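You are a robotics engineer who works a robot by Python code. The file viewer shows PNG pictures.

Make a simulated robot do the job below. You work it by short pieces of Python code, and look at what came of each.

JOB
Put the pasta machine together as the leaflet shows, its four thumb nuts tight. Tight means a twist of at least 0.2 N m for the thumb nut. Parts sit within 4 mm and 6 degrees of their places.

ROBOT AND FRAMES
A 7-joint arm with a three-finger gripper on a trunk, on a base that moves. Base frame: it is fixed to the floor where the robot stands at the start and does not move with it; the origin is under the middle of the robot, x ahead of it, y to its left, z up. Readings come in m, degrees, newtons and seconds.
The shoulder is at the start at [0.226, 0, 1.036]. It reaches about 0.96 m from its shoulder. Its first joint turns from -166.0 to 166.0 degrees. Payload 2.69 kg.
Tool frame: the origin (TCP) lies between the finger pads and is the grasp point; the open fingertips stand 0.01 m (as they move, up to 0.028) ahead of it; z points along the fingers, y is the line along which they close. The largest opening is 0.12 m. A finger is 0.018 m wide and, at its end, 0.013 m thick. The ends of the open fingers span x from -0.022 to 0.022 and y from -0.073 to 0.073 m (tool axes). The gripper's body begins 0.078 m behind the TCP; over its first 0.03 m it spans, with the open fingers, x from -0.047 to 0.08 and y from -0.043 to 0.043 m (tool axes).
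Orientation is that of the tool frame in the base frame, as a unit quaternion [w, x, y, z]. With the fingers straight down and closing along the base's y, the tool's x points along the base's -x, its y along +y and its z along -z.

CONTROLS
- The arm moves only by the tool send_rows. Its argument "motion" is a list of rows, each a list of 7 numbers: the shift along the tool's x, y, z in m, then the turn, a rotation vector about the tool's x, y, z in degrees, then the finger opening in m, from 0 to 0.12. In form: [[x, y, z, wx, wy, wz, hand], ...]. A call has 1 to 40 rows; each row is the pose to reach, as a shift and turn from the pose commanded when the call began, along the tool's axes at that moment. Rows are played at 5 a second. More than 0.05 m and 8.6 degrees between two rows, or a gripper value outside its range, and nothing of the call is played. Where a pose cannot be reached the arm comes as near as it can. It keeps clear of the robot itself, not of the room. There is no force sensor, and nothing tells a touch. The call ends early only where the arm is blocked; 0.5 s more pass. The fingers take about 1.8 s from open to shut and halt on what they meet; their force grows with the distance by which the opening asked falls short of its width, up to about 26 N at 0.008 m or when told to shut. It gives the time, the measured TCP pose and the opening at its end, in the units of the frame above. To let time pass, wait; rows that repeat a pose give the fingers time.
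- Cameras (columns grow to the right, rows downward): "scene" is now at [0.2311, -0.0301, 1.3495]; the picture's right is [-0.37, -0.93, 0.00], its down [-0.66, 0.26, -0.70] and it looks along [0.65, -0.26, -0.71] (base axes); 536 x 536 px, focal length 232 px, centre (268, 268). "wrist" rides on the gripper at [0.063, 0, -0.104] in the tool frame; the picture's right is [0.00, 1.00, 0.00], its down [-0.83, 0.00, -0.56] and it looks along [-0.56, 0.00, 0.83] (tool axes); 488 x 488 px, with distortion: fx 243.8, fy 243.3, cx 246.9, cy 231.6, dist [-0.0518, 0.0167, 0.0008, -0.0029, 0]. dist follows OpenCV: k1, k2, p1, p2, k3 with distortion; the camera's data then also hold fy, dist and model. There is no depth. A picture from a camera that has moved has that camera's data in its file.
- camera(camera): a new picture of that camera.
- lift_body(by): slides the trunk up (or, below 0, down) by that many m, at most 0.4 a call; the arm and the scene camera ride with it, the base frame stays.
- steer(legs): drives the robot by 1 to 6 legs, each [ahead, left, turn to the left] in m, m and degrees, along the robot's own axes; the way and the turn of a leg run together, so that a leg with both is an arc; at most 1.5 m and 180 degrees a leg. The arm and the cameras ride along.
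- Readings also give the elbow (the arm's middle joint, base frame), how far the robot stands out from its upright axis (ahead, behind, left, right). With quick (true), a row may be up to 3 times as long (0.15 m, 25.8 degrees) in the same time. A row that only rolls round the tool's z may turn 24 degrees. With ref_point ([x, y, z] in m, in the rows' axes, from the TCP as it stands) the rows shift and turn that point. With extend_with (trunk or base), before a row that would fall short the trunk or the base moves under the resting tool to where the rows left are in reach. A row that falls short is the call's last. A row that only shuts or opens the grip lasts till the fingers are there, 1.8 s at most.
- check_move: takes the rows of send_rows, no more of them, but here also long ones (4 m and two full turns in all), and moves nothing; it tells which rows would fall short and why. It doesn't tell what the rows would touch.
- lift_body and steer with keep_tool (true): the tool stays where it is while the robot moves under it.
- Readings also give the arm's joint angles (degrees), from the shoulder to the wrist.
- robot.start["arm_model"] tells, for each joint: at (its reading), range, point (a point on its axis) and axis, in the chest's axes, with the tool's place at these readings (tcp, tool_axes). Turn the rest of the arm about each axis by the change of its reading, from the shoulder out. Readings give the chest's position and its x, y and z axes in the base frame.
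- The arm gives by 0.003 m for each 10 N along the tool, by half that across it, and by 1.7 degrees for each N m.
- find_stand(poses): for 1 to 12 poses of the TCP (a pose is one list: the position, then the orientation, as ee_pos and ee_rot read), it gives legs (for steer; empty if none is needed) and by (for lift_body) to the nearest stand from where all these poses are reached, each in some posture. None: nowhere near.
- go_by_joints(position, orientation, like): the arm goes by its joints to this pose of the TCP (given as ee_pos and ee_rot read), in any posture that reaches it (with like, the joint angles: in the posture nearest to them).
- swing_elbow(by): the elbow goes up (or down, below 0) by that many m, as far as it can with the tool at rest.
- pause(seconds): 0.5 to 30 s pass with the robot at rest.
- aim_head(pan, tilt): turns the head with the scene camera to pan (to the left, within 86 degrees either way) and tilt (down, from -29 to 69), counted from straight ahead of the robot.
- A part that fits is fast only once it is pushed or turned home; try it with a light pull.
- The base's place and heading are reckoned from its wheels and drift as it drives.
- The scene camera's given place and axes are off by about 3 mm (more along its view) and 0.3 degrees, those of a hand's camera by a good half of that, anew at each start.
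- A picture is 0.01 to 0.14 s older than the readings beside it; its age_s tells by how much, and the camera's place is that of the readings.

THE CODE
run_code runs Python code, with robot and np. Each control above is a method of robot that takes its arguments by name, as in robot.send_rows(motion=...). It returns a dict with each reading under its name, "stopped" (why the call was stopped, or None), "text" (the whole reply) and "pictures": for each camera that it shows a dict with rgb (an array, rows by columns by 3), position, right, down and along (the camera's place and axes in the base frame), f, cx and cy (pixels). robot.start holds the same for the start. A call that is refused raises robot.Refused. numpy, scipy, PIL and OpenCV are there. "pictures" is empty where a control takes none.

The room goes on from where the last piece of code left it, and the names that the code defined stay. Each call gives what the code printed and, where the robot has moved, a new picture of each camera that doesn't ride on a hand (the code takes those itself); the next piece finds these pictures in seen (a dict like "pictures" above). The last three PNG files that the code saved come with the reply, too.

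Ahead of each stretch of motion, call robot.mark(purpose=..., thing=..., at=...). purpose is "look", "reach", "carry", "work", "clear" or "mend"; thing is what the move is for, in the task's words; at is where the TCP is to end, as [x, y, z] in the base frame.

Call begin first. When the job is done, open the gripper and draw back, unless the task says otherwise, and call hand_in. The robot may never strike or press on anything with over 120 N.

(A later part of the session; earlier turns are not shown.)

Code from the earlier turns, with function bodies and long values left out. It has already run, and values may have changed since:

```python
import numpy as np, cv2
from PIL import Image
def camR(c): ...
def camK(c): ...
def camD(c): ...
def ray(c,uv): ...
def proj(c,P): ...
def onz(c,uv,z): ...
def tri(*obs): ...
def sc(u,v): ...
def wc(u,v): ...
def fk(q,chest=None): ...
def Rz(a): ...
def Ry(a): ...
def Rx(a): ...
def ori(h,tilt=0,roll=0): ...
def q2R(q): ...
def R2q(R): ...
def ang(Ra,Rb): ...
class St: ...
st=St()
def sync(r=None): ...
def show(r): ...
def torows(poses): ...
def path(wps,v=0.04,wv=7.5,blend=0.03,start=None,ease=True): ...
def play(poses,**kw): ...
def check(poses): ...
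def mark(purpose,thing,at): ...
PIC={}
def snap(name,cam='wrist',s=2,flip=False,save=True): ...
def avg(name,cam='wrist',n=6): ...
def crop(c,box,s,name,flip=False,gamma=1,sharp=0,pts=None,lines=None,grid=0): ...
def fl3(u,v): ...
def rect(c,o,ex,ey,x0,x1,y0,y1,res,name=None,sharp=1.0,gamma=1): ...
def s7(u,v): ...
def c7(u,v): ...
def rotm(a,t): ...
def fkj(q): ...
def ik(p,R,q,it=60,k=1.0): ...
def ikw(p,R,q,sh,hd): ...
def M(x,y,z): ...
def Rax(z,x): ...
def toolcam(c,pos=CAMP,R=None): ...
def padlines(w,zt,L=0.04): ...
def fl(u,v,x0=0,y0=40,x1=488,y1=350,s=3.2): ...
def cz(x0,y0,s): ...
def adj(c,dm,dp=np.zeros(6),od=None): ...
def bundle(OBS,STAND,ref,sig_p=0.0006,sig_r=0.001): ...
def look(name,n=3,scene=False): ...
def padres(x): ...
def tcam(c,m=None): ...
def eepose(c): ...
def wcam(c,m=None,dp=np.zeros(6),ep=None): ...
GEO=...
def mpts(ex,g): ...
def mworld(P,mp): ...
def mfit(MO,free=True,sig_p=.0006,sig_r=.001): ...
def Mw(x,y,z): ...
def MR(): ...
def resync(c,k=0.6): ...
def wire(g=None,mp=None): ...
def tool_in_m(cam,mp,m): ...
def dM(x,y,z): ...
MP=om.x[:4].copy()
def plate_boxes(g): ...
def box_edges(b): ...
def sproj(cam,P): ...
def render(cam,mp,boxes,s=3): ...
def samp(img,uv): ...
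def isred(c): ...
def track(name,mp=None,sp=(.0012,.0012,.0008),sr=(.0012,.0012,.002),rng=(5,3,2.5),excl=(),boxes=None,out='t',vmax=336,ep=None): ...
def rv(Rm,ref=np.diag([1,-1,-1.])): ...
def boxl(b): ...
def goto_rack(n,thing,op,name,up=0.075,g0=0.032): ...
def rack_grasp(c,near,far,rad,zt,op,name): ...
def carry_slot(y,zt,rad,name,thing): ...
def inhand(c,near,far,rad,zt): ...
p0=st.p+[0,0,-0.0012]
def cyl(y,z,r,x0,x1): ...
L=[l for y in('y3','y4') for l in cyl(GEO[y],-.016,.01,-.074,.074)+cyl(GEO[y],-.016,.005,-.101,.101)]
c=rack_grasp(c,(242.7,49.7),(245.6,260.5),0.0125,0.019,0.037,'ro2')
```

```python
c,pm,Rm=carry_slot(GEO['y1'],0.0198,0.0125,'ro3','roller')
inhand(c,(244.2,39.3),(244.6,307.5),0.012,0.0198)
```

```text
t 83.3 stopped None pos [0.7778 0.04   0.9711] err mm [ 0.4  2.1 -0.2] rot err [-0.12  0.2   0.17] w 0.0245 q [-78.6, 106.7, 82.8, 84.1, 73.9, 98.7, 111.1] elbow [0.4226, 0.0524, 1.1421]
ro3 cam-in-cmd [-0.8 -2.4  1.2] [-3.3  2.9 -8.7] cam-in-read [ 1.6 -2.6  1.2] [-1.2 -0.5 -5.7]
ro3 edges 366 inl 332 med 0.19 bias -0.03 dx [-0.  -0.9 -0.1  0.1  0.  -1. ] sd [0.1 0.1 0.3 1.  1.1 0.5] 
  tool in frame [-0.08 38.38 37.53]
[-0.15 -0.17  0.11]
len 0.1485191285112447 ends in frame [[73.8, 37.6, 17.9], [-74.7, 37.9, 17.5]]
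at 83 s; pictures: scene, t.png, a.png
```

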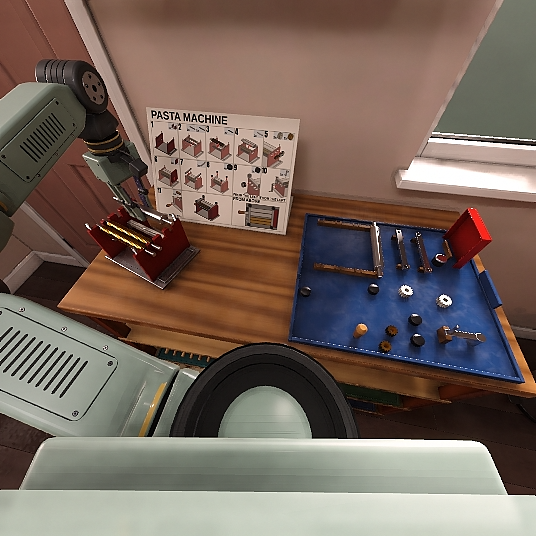

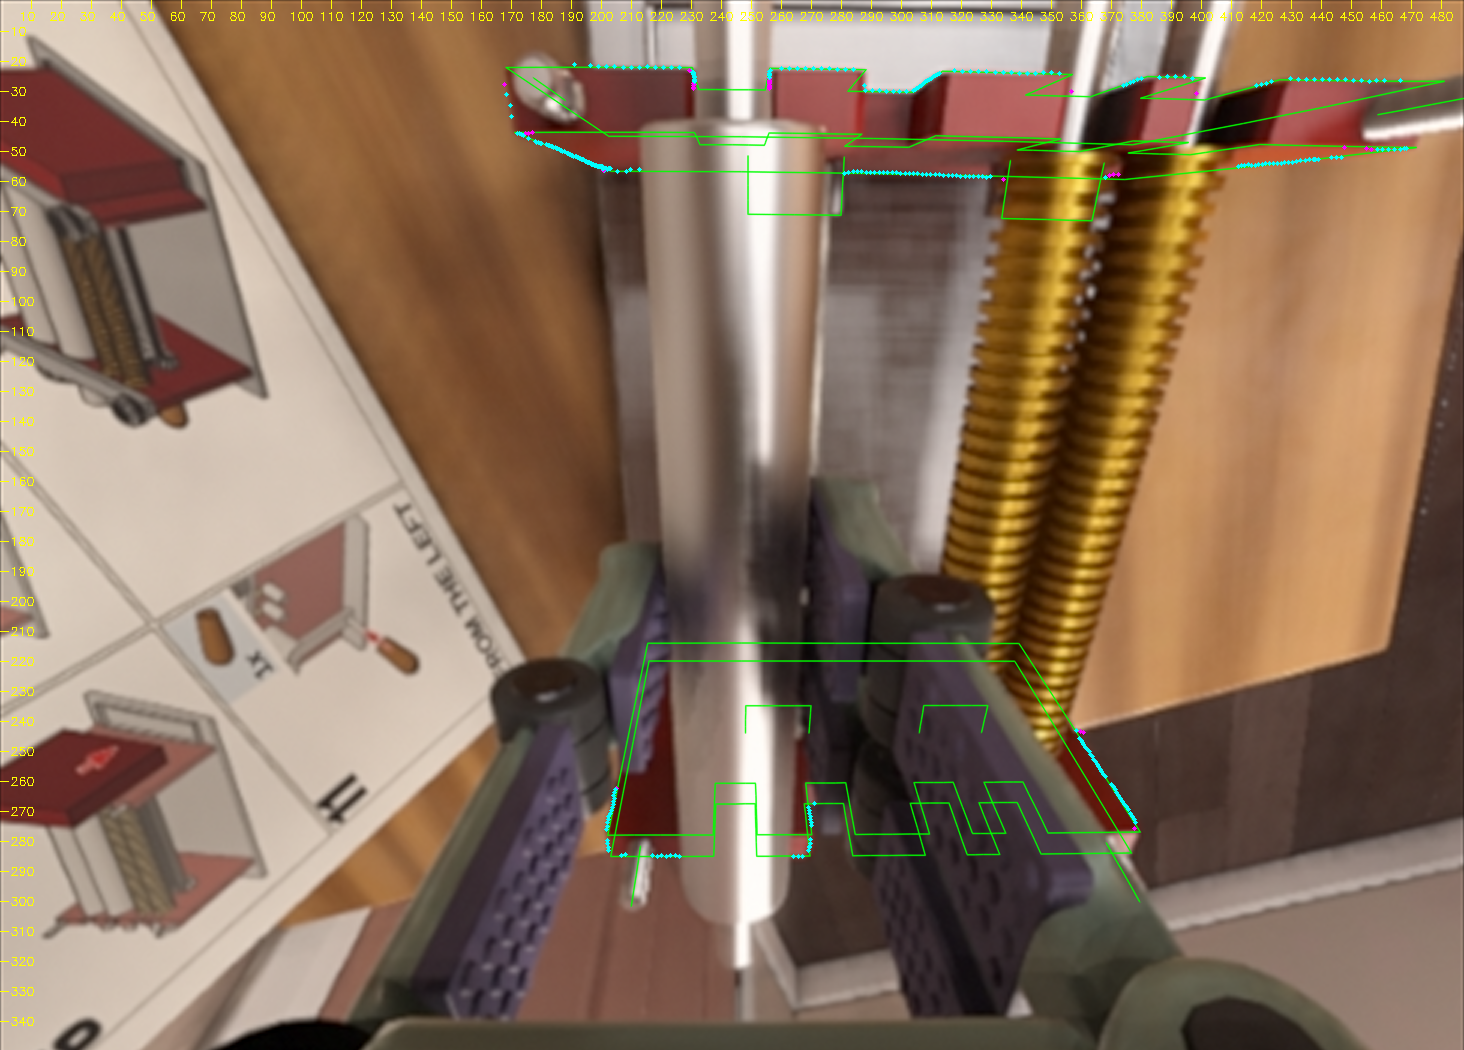

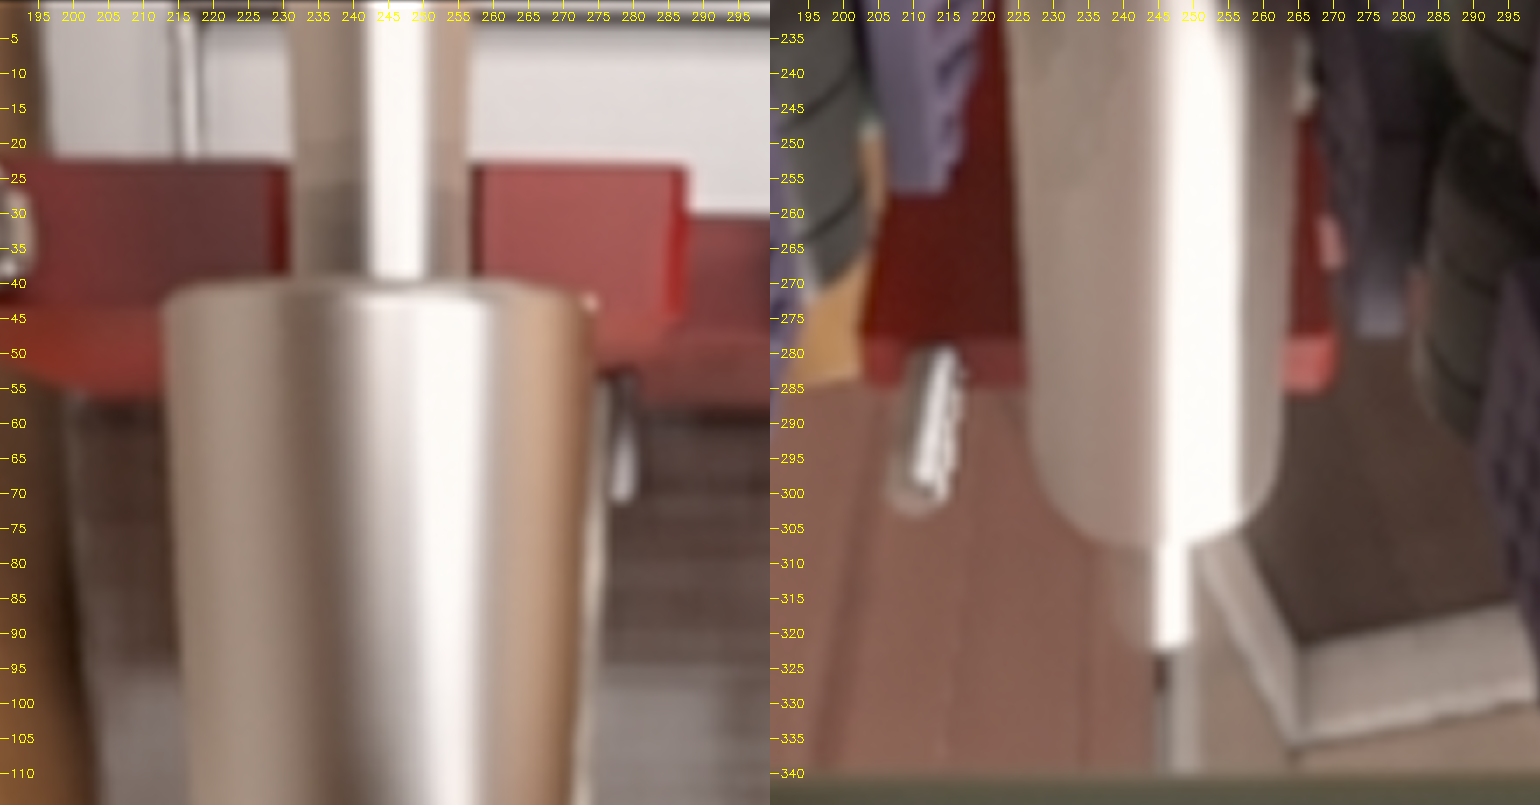

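```python
p1=st.p+dM(0,0.0002,-0.004)
ps=path([(p1,None,None,0.003),(p1+[0,0,-0.012],None,None,0.004),(p1+[0,0,-0.0315],None,None,0.006)],blend=0.001)
r=play(ps+ps[-1:])
c=look('ro4');pm,Rm=track('ro4',excl=[(165,150,325,262)],out=None);print(rv(Rm));inhand(c,(244.2,39.3),(244.6,307.5),0.012,0.0198)
a=crop(c,(190,0,300,115),7,None,grid=5,gamma=0.8);b=crop(c,(190,230,300,345),7,None,grid=5,gamma=0.7);Image.fromarray(np.hstack([a,b])).save('a.png')
```

```text
t 85.4 stopped None pos [0.7792 0.0385 0.9352] err mm [ 1.6  0.7 -0.6] rot err [-0.06  0.1   0.17] w 0.0245 q [-79.1, 104.2, 84.8, 86.4, 76.0, 96.0, 110.2] elbow [0.4209, 0.0536, 1.1242]
ro4 cam-in-cmd [-0.2 -1.3  0.6] [-2.1  1.3 -6. ] cam-in-read [1.4 0.1 0.1] [-1.1 -0.4 -3. ]
ro4 edges 379 inl 332 med 0.26 bias -0.18 dx [-0.4 -0.5  1.1  0.4 -0.5  0.5] sd [0.1 0.  0.1 0.9 1.1 0.4] 
  tool in frame [ 0.26 38.49  3.32]
[-0.07 -0.04  0.11]
len 0.1485191285112447 ends in frame [[74.1, 37.8, -16.4], [-74.4, 38.1, -16.5]]
at 85 s; pictures: scene, a.png
```

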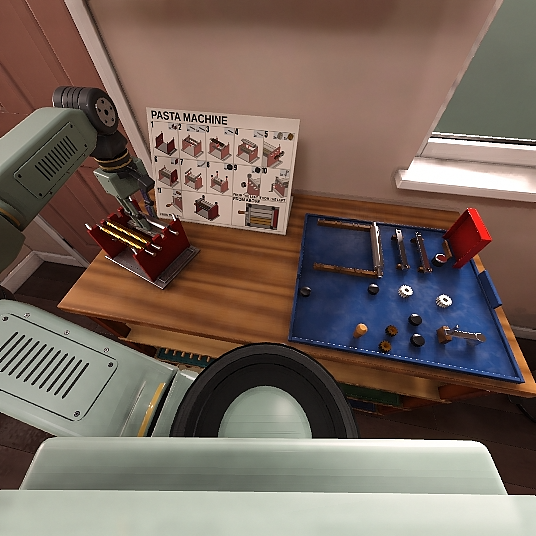

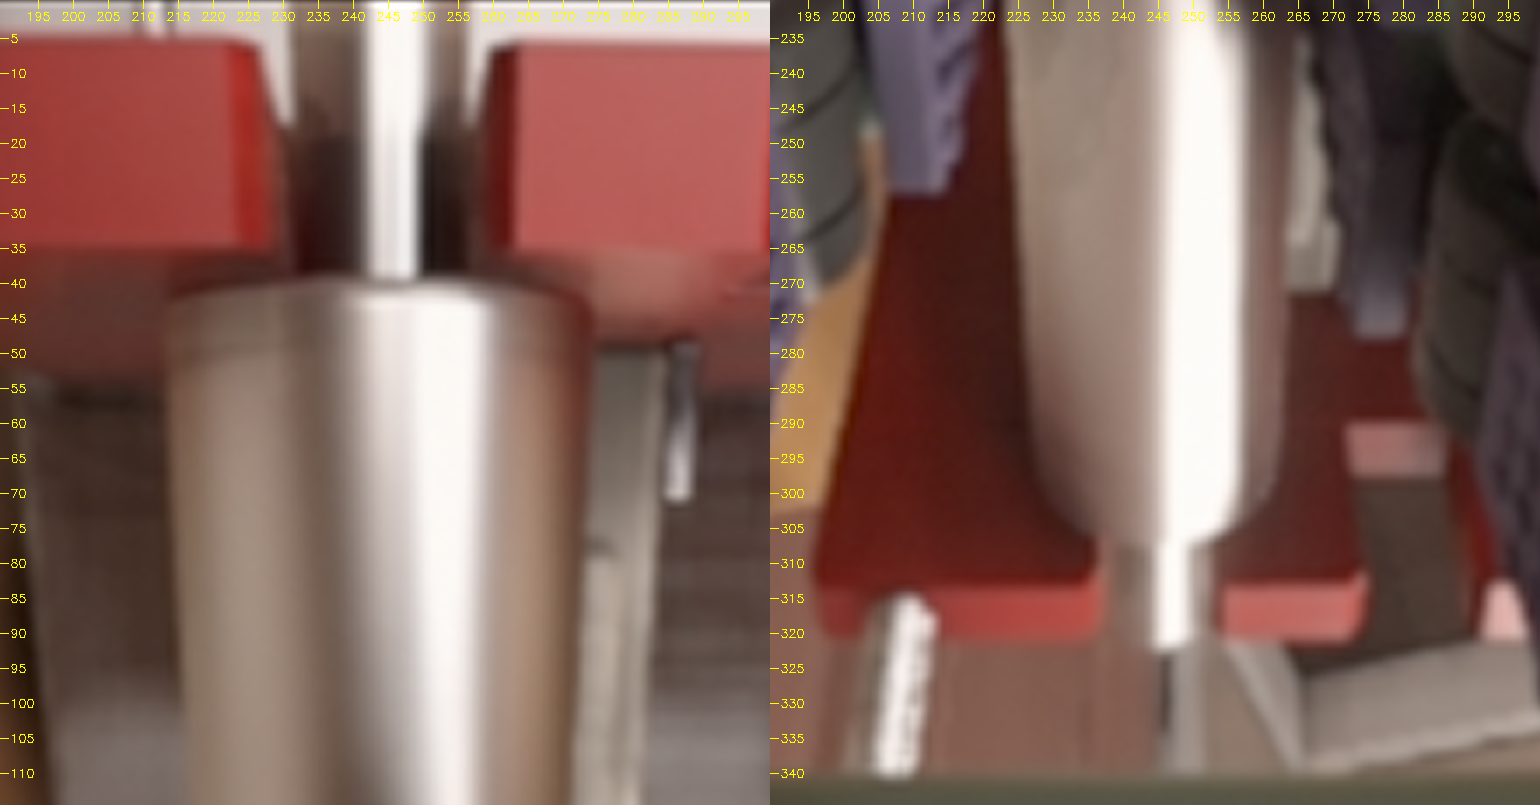

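```python
mark('clear','roller',st.p+[0,0,0.08])
r=play([(st.p,st.R,0.036)])
c=goto_rack('r2','roller',0.044,'ro5',up=0.078,g0=0.036)
```

```text
t 86.0 stopped None pos [0.7783 0.0383 0.9334] err mm [ 0.7  0.5 -2.4] rot err [-0.06  0.1   0.17] w 0.0359 q [-79.2, 104.1, 84.9, 86.5, 76.1, 95.9, 110.2] elbow [0.418, 0.0567, 1.1226]
t 90.0 stopped None pos [ 0.751  -0.5762  0.9157] err mm [0.8 0.4 0.7] rot err [ 0.11 -0.01  0.07] w 0.044 q [-14.5, 107.6, 89.2, 95.9, 72.4, 89.1, 109.2] elbow [0.6647, -0.2289, 1.1432]
ro5 cam-in-cmd [-1.  -0.6  1.4] [-1.3  0.7 -5.1] cam-in-read [-0.3 -0.9  2.1] [ 0.7  0.5 -3.8]
at 90 s; pictures: scene, a.png
```

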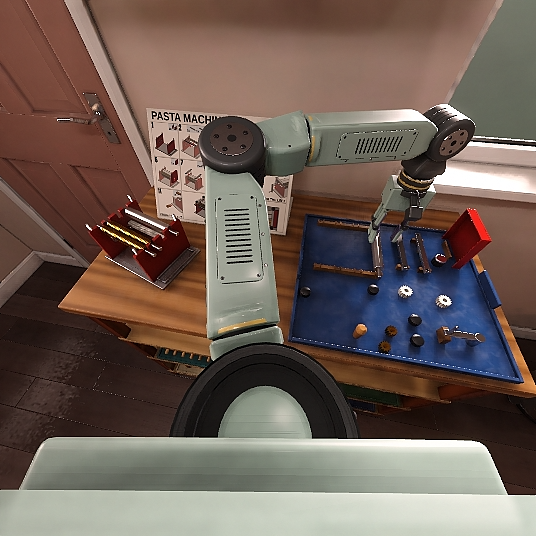

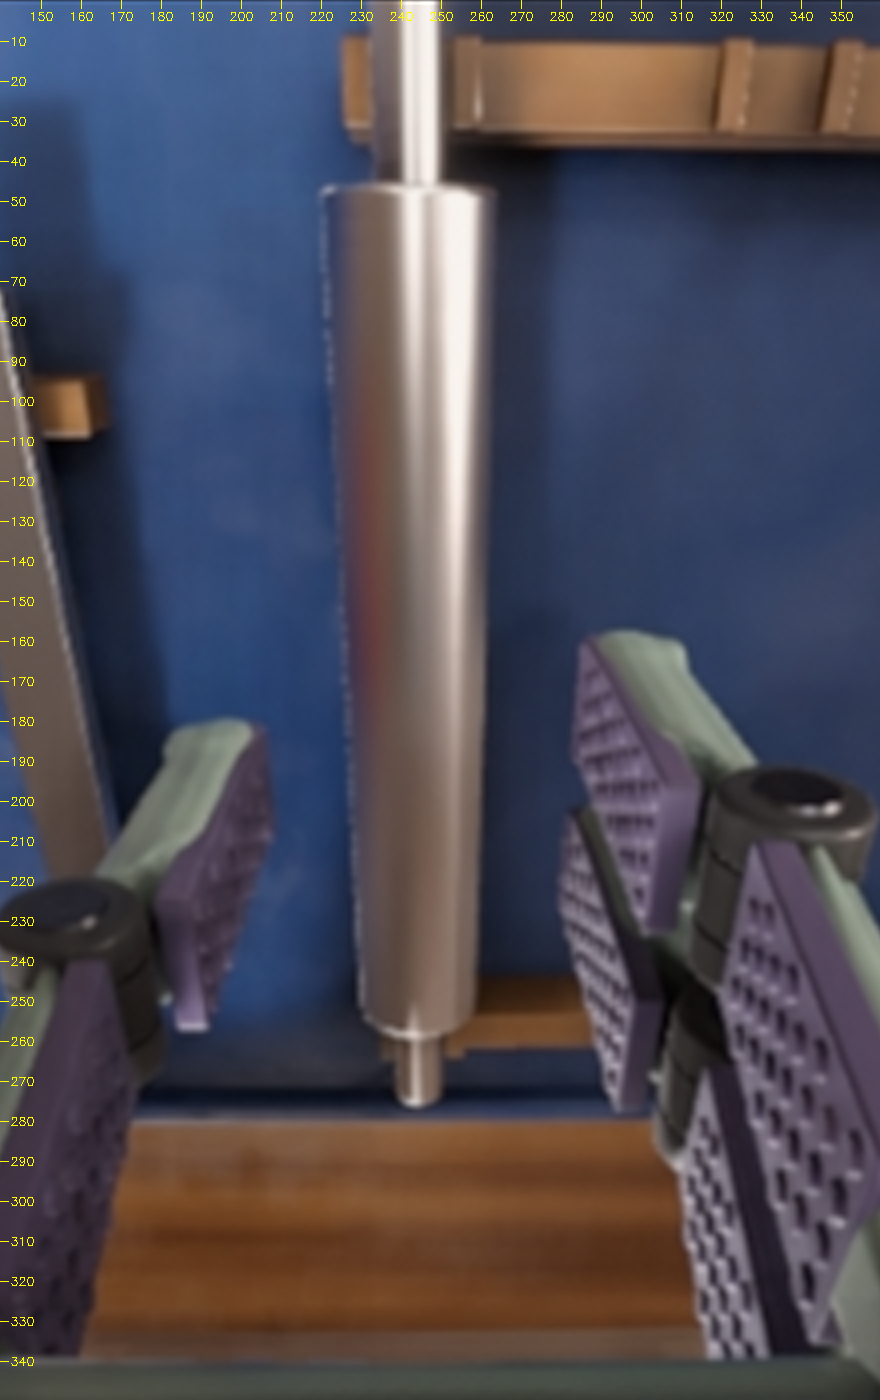

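```python
c=rack_grasp(c,(241.7,46),(244.2,259.3),0.0125,0.0235,0.037,'ro6')
```

```text
mid [ 1.8593 -0.5216 56.2209] len 0.14727313439409664 yaw -0.1418344146464624
t 91.9 stopped None pos [ 0.7501 -0.5755  0.8698] err mm [0.5 1.2 0.3] rot err [-0.36 -0.2  -0.08] w 0.0249 q [-14.7, 104.4, 92.4, 98.4, 76.1, 85.2, 107.7] elbow [0.6675, -0.2204, 1.1241]
ro6 cam-in-cmd [ 0.9  0.1 -0.2] [ 6.6 -1.5 -2.7] cam-in-read [ 0.7 -1.9 -0.2] [ 1.   3.  -4.1]
at 92 s; pictures: scene, a.png
```

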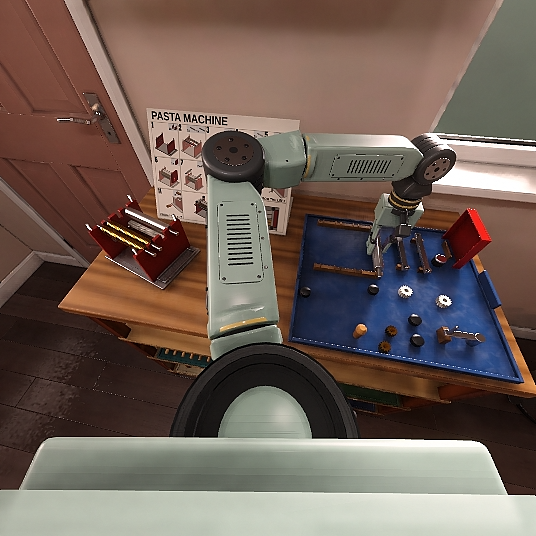

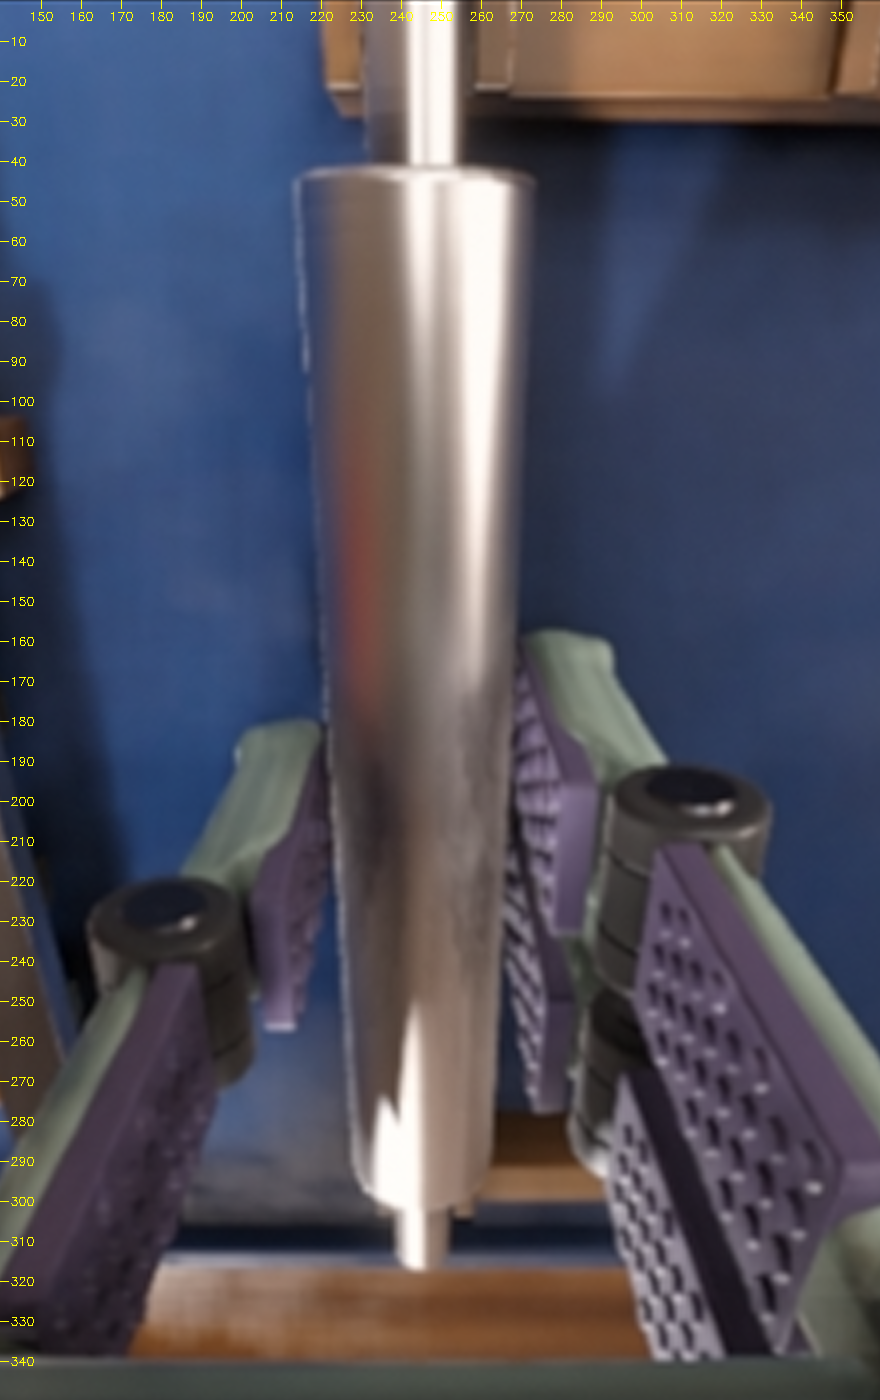

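```python
c,pm,Rm=carry_slot(GEO['y2'],0.0240,0.0125,'ro7','roller')
inhand(c,(244.0,41.2),(244.8,302.5),0.012,0.0240)
```

```text
t 96.6 stopped None pos [0.7534 0.0503 0.9742] err mm [-1.1 -0.2 -1.3] rot err [0.   0.   0.07] w 0.0246 q [-82.4, 104.6, 79.4, 87.0, 75.5, 101.1, 111.5] elbow [0.3999, 0.0618, 1.1323]
ro7 cam-in-cmd [0.6 0.4 1.9] [-0.4  1.8 -6.2] cam-in-read [-0.1 -0.3  0.6] [-0.4  1.8 -4.9]
ro7 edges 274 inl 243 med 0.2 bias 0.08 dx [ 0.2 -0.4 -0.5 -0.2 -0.   0.7] sd [0.1 0.1 0.3 1.1 1.1 0.5] 
  tool in frame [ 1.36 10.91 40.44]
[-0.   -0.05  0.08]
len 0.14808032075453395 ends in frame [[75.0, 10.3, 16.5], [-73.1, 10.4, 16.4]]
at 97 s; pictures: scene, t.png, a.png
```

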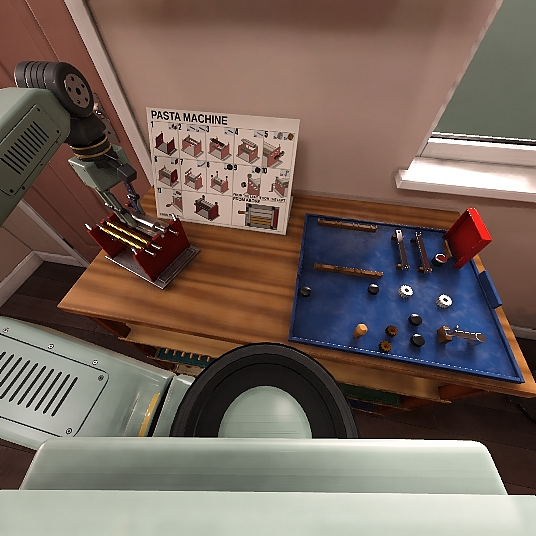

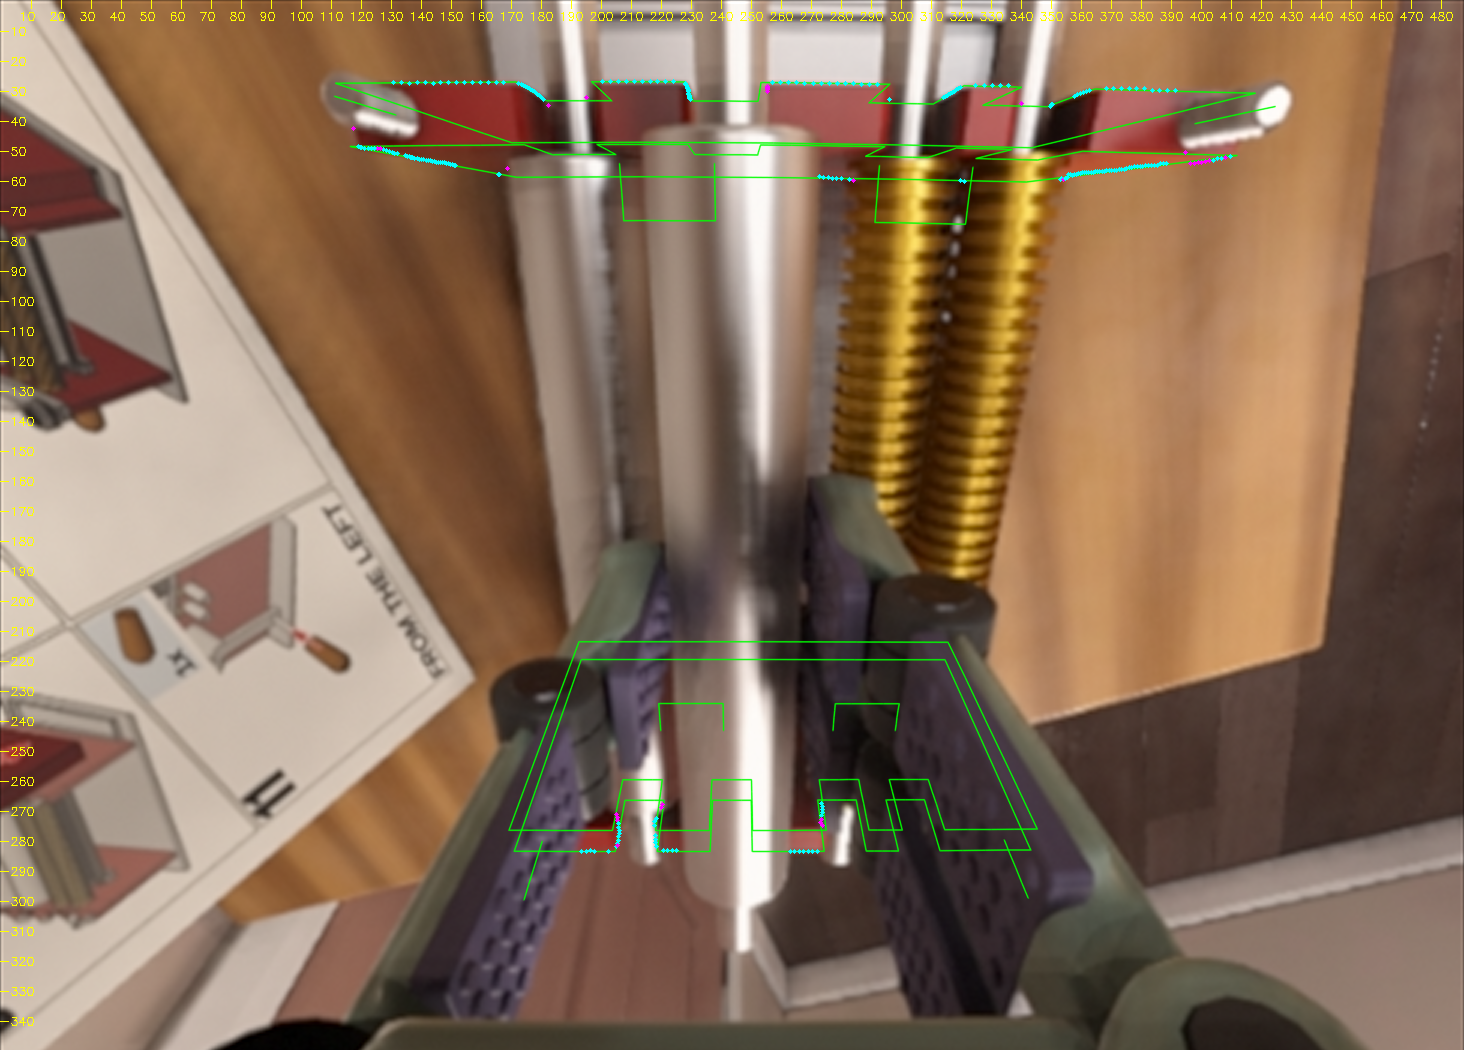

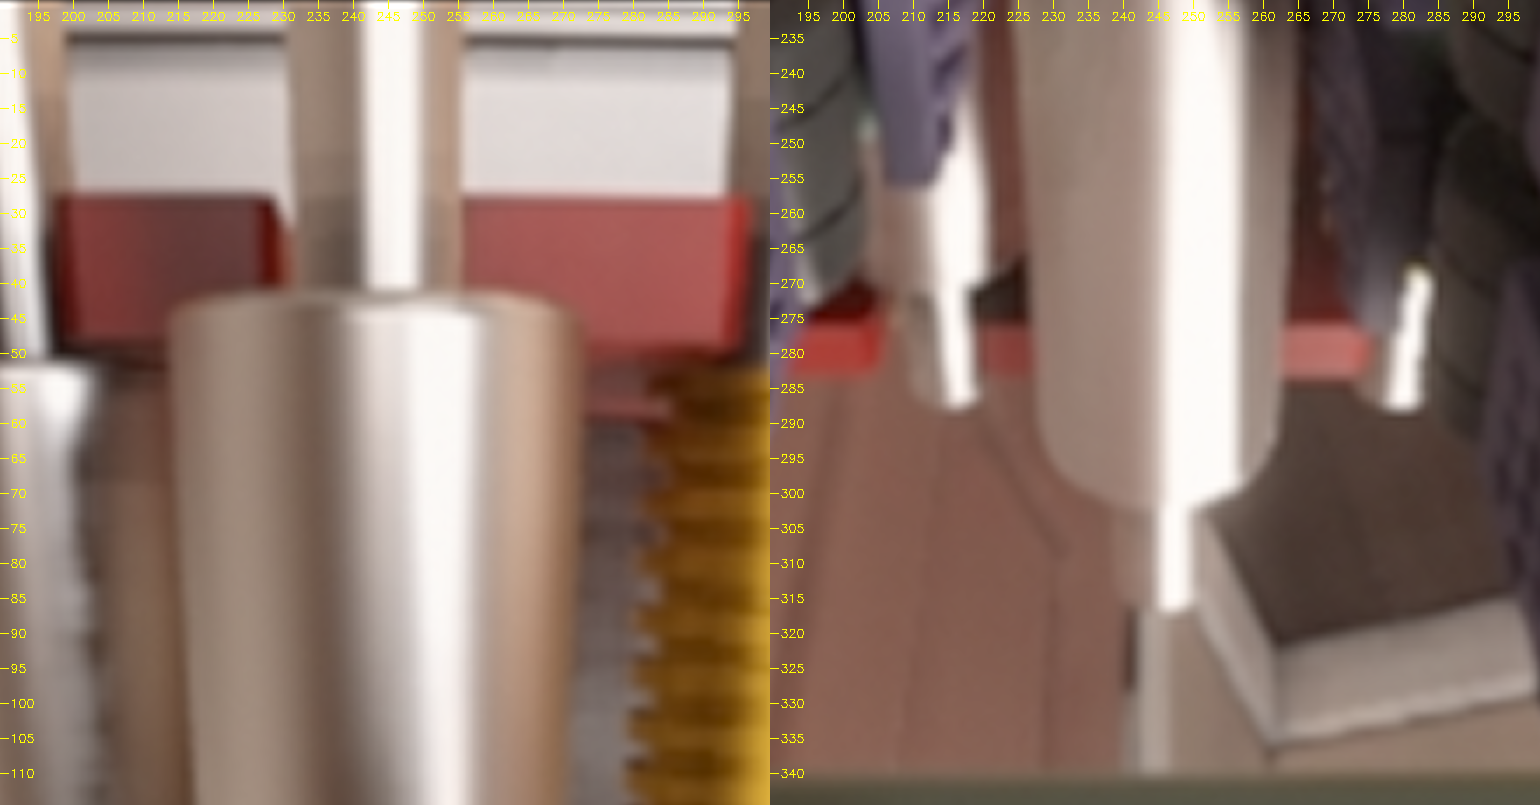

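```python
p1=st.p+dM(-0.0015,0.0014,-0.002)
ps=path([(p1,None,None,0.002),(p1+[0,0,-0.0112],None,None,0.003)],blend=0.001)
r=play(ps+ps[-1:])
c=look('ro8');pm,Rm=track('ro8',excl=[(165,150,325,262)],out=None);print(rv(Rm));inhand(c,(243.5,41.2),(244.8,302.5),0.012,0.0240)
a=crop(c,(190,0,300,115),7,None,grid=5,gamma=0.8);b=crop(c,(190,230,300,345),7,None,grid=5,gamma=0.7);Image.fromarray(np.hstack([a,b])).save('a.png')
```

```text
t 98.4 stopped None pos [0.7564 0.0495 0.9607] err mm [-0.  -1.7 -1.6] rot err [-0.16  0.04  0.07] w 0.0246 q [-82.3, 103.7, 80.3, 87.5, 76.4, 100.1, 111.4] elbow [0.4041, 0.0607, 1.128]
ro8 cam-in-cmd [ 0.3 -1.3  2.7] [ 1.3  3.6 -7. ] cam-in-read [-0.9 -0.5  1.3] [ 0.6  0.8 -5.7]
ro8 edges 277 inl 252 med 0.2 bias 0.04 dx [-0.8  0.5  0.5 -0.3  0.3 -0.1] sd [0.1 0.1 0.2 1.1 1.1 0.5] 
  tool in frame [-0.16 12.69 27.65]
[ 0.06 -0.19  0.06]
len 0.1480790679139543 ends in frame [[73.5, 12.2, 3.9], [-74.5, 12.3, 3.4]]
at 98 s; pictures: scene, a.png
```

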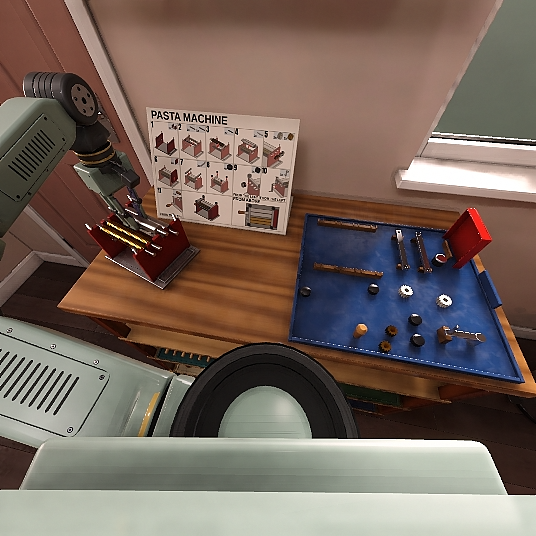

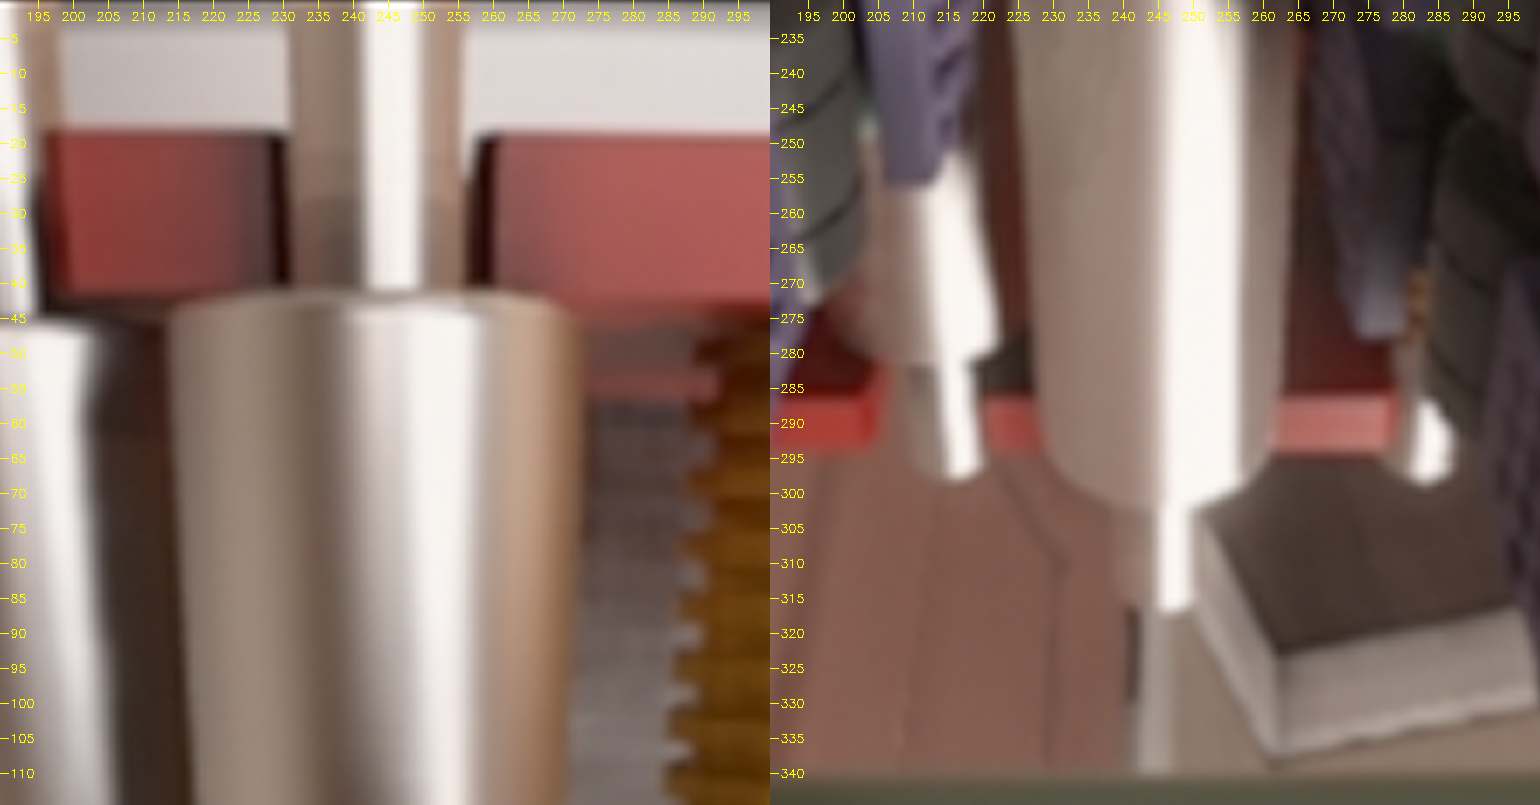

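```python
mark('clear','roller',st.p)
r=play([(st.p,st.R,0.031),(st.p,st.R,0.031)])
c=look('ro9');pm,Rm=track('ro9',excl=[(165,150,325,262)],out=None)
L=[l for y,r_ in(('y1',.0125),('y2',.0125),('y3',.01),('y4',.01)) for l in cyl(GEO[y],-.016,r_,-.074,.074)+cyl(GEO[y],-.016,.005,-.101,.101)]
crop(c['cam'],(100,0,440,350),4,'a',grid=10,gamma=0.9,lines=L)
```

```text
t 99.2 stopped None pos [0.7565 0.0496 0.9606] err mm [ 0.1 -1.6 -1.7] rot err [0.   0.   0.07] w 0.0314 q [-82.3, 103.7, 80.3, 87.4, 76.5, 100.1, 111.4] elbow [0.4041, 0.0607, 1.128]
ro9 cam-in-cmd [ 0.3 -1.3  2.7] [ 1.5  3.4 -6.9] cam-in-read [-1.1 -0.4  1. ] [ 1.5  3.4 -5.7]
ro9 edges 346 inl 290 med 0.2 bias -0.04 dx [-0.8  0.4  0.5 -0.4  0.1 -0.2] sd [0.1 0.1 0.2 1.  1.1 0.5] 
  tool in frame [-0.2  12.82 27.65]
at 99 s; pictures: scene, a.png
```

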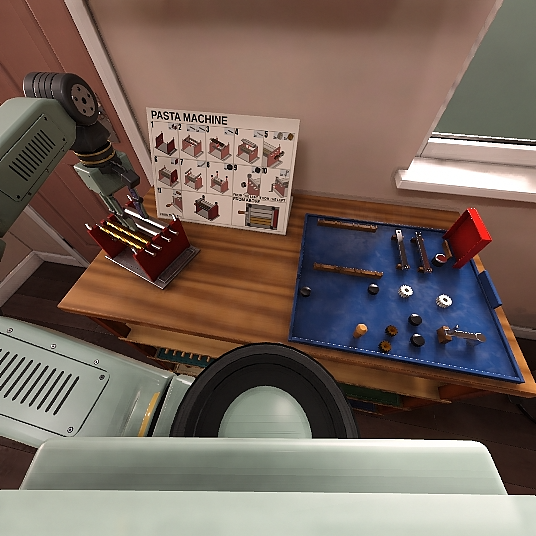

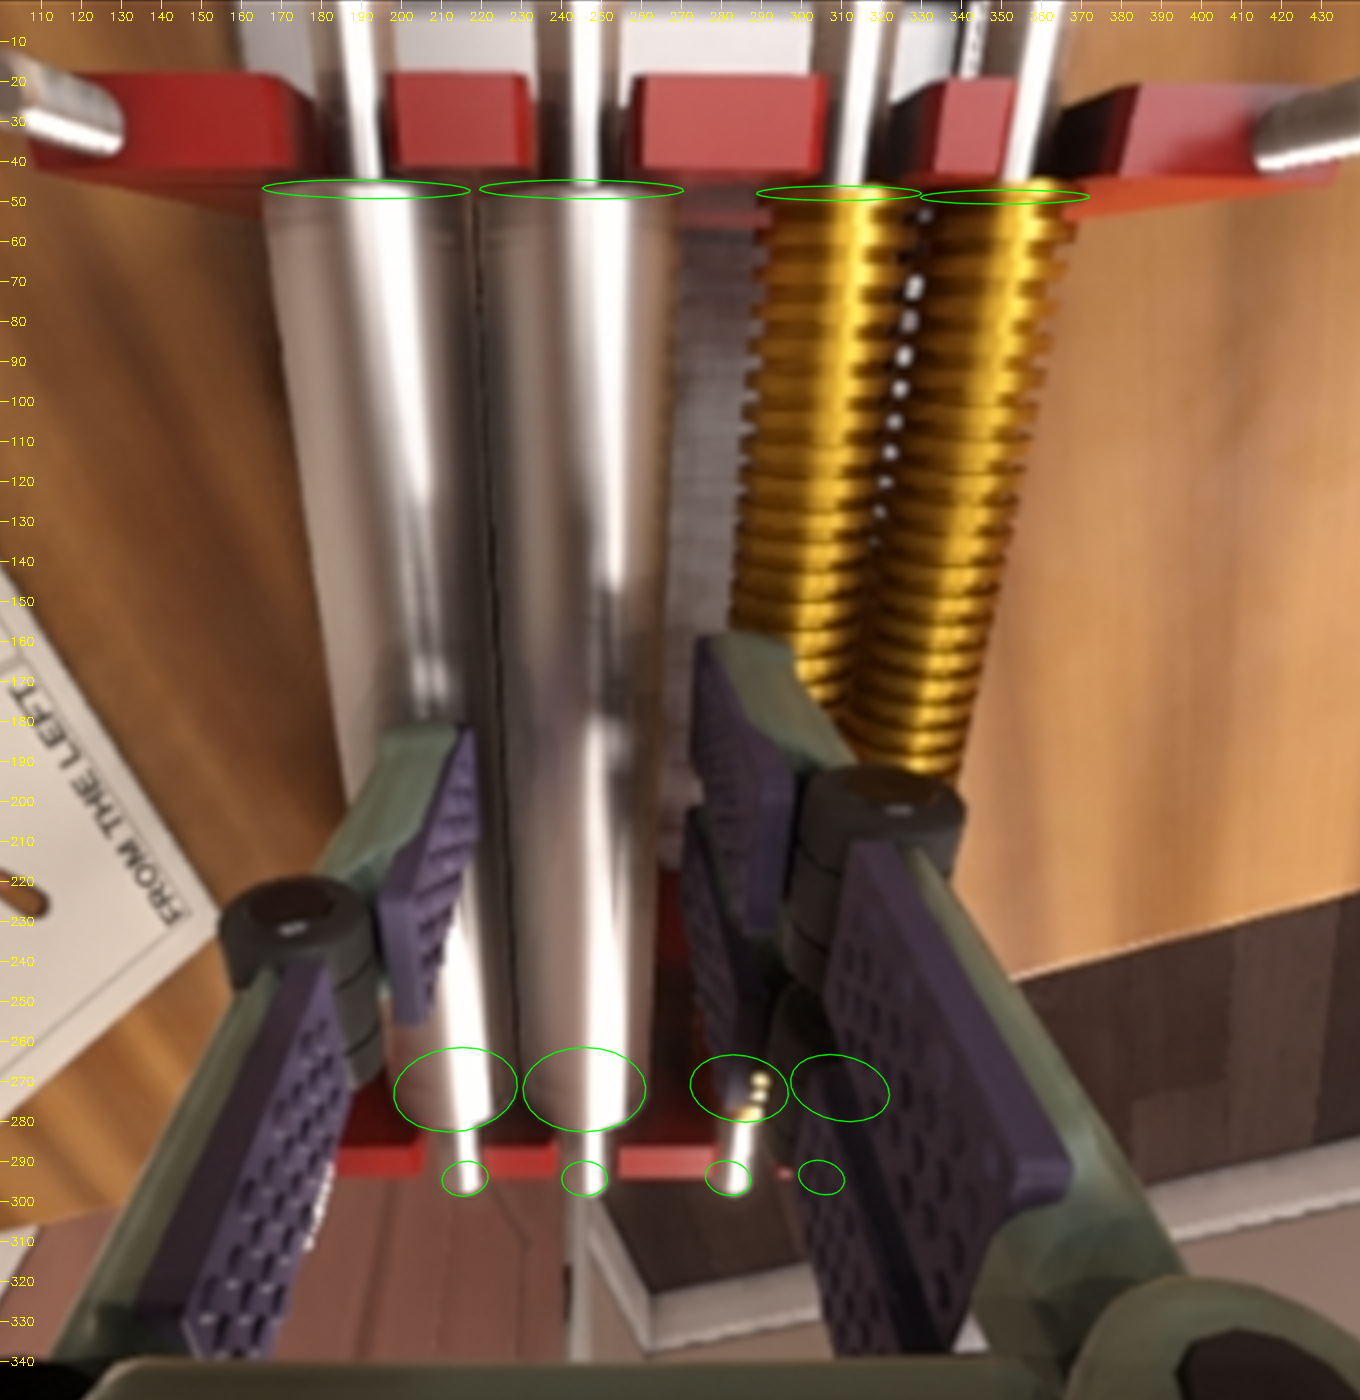

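```python
a=rect(wcam(PIC['comb2']),np.array([0.52,-0.5535,0.838]),np.array([1.,0,0]),np.array([0,1.,0]),-.02,.02,-.02,.02,0.00008,sharp=.5)
b=rect(wcam(PIC['comb1']),np.array([0.52,-0.5535,0.838]),np.array([1.,0,0]),np.array([0,1.,0]),-.02,.02,-.02,.02,0.00008,sharp=.5)
d=rect(wcam(PIC['scr1']),np.array([0.5956,-0.7033,0.839]),np.array([1.,0,0]),np.array([0,1.,0]),-.02,.02,-.02,.02,0.00008,sharp=.5,gamma=1.5)
Image.fromarray(np.hstack([a,b,d])).save('a.png')
XM=MR()[:,0];YM=MR()[:,1]
tests=dict(gw1=((0.622,-0.619,.86),ori(-29)),gw2=((0.596,-0.703,.86),ori(-29)),gb2=((0.484,-0.529,.86),ori(-29)),
 inR=(Mw(.12,.038,-.016),Rax(-XM,-YM)),preR=(Mw(.175,.038,-.016),Rax(-XM,-YM)),inF=(Mw(.12,-.04,-.016),Rax(-XM,-YM)),preF=(Mw(.175,-.04,-.016),Rax(-XM,-YM)))
for sh in [(0.22,-0.45),(0.22,-0.55),(0.15,-0.45),(0.15,-0.55),(0.25,-0.62)]:
    print(sh)
    for n,(p_,R_) in tests.items():
        az=np.degrees(np.arctan2(p_[1]-sh[1],p_[0]-sh[0]))
        q,e,ps=ikw(p_,R_,[-az-40,100,80,100,100,80,100],(*sh,1.036),0)
        print('   ',n,round(e,3),np.round(q).astype(int),np.round(ps[3],2))
print(robot.find_stand(poses=[[*map(float,p_),*R2q(R_)] for p_,R_ in tests.values()])['text'])
```

```text
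(0.22, -0.45)
    gw1 0.0 [-36 100  87 116  80  89 129] [ 0.53 -0.27  1.1 ]
    gw2 0.0 [-23 100  88 113  80  88 119] [ 0.56 -0.34  1.1 ]
    gb2 0.0 [-58 100  80 145  76  88 121] [ 0.44 -0.17  1.1 ]
    inR 0.0 [-65 117 132 116 163  94 132] [ 0.38 -0.16  1.18]
    preR 0.0 [-63 118 132 124 160 102 130] [ 0.39 -0.17  1.19]
    inF 0.025 [-70 124 140 124 164  91 123] [ 0.35 -0.16  1.21]
    preF 0.012 [-71 124 138 132 164 100 123] [ 0.35 -0.16  1.22]
(0.22, -0.55)
    gw1 0.0 [-52  99  85 122  80  89 139] [ 0.47 -0.29  1.09]
    gw2 0.0 [-40 100  86 122  80  88 126] [ 0.52 -0.35  1.1 ]
    gb2 0.001 [-79  98  79 147  77  89 141] [ 0.32 -0.21  1.09]
    inR 0.021 [-67 120 141 106 164  79 127] [ 0.37 -0.26  1.19]
    preR 0.015 [-68 121 138 116 164  87 127] [ 0.36 -0.26  1.2 ]
    inF 0.065 [-71 124 147 112 164  77 118] [ 0.34 -0.26  1.21]
    preF 0.093 [-73 124 146 122 164  85 118] [ 0.33 -0.25  1.21]
(0.15, -0.45)
    gw1 0.0 [-32  99  88 103  81  89 138] [ 0.47 -0.29  1.09]
    gw2 0.0 [-21  99  89 100  81  89 130] [ 0.49 -0.36  1.09]
    gb2 0.0 [-55  99  83 134  79  88 130] [ 0.38 -0.18  1.1 ]
    inR 0.0 [-57 114 133 103 160  89 135] [ 0.36 -0.18  1.16]
    preR 0.0 [-56 116 132 111 157  97 133] [ 0.36 -0.19  1.17]
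    inF 0.005 [-66 118 135 112 164  88 131] [ 0.31 -0.16  1.18]
    preF 0.0 [-67 118 132 121 164  97 131] [ 0.3  -0.16  1.18]
(0.15, -0.55)
    gw1 0.0 [-46  98  87 108  81  90 147] [ 0.42 -0.32  1.09]
    gw2 0.0 [-36  99  88 109  81  89 136] [ 0.46 -0.37  1.09]
    gb2 0.0 [-72  98  82 135  79  90 145] [ 0.29 -0.22  1.09]
    inR 0.004 [-62 113 137  93 164  76 134] [ 0.33 -0.26  1.15]
    preR 0.001 [-63 115 134 104 164  84 134] [ 0.32 -0.26  1.16]
    inF 0.031 [-67 119 144 101 164  74 125] [ 0.3  -0.26  1.19]
    preF 0.027 [-68 122 142 111 164  82 125] [ 0.29 -0.26  1.2 ]
(0.25, -0.62)
    gw1 0.0 [-65  98  84 128  80  90 145] [ 0.43 -0.31  1.09]
    gw2 0.0 [-53  99  84 131  79  88 130] [ 0.49 -0.36  1.1 ]
    gb2 0.028 [-97  95  78 147  77  92 156] [ 0.24 -0.26  1.08]
    inR 0.045 [-69 121 147 102 164  71 120] [ 0.39 -0.33  1.2 ]
    preR 0.057 [-70 124 147 112 164  78 120] [ 0.37 -0.33  1.21]
    inF 0.093 [-76 124 147 106 164  69 115] [ 0.34 -0.32  1.21]
    preF 0.132 [-78 124 147 117 164  77 115] [ 0.33 -0.32  1.21]
legs: [[-0.075, 0.0, 0.0]]
by: 0.0
at 99 s; pictures: scene, a.png
```

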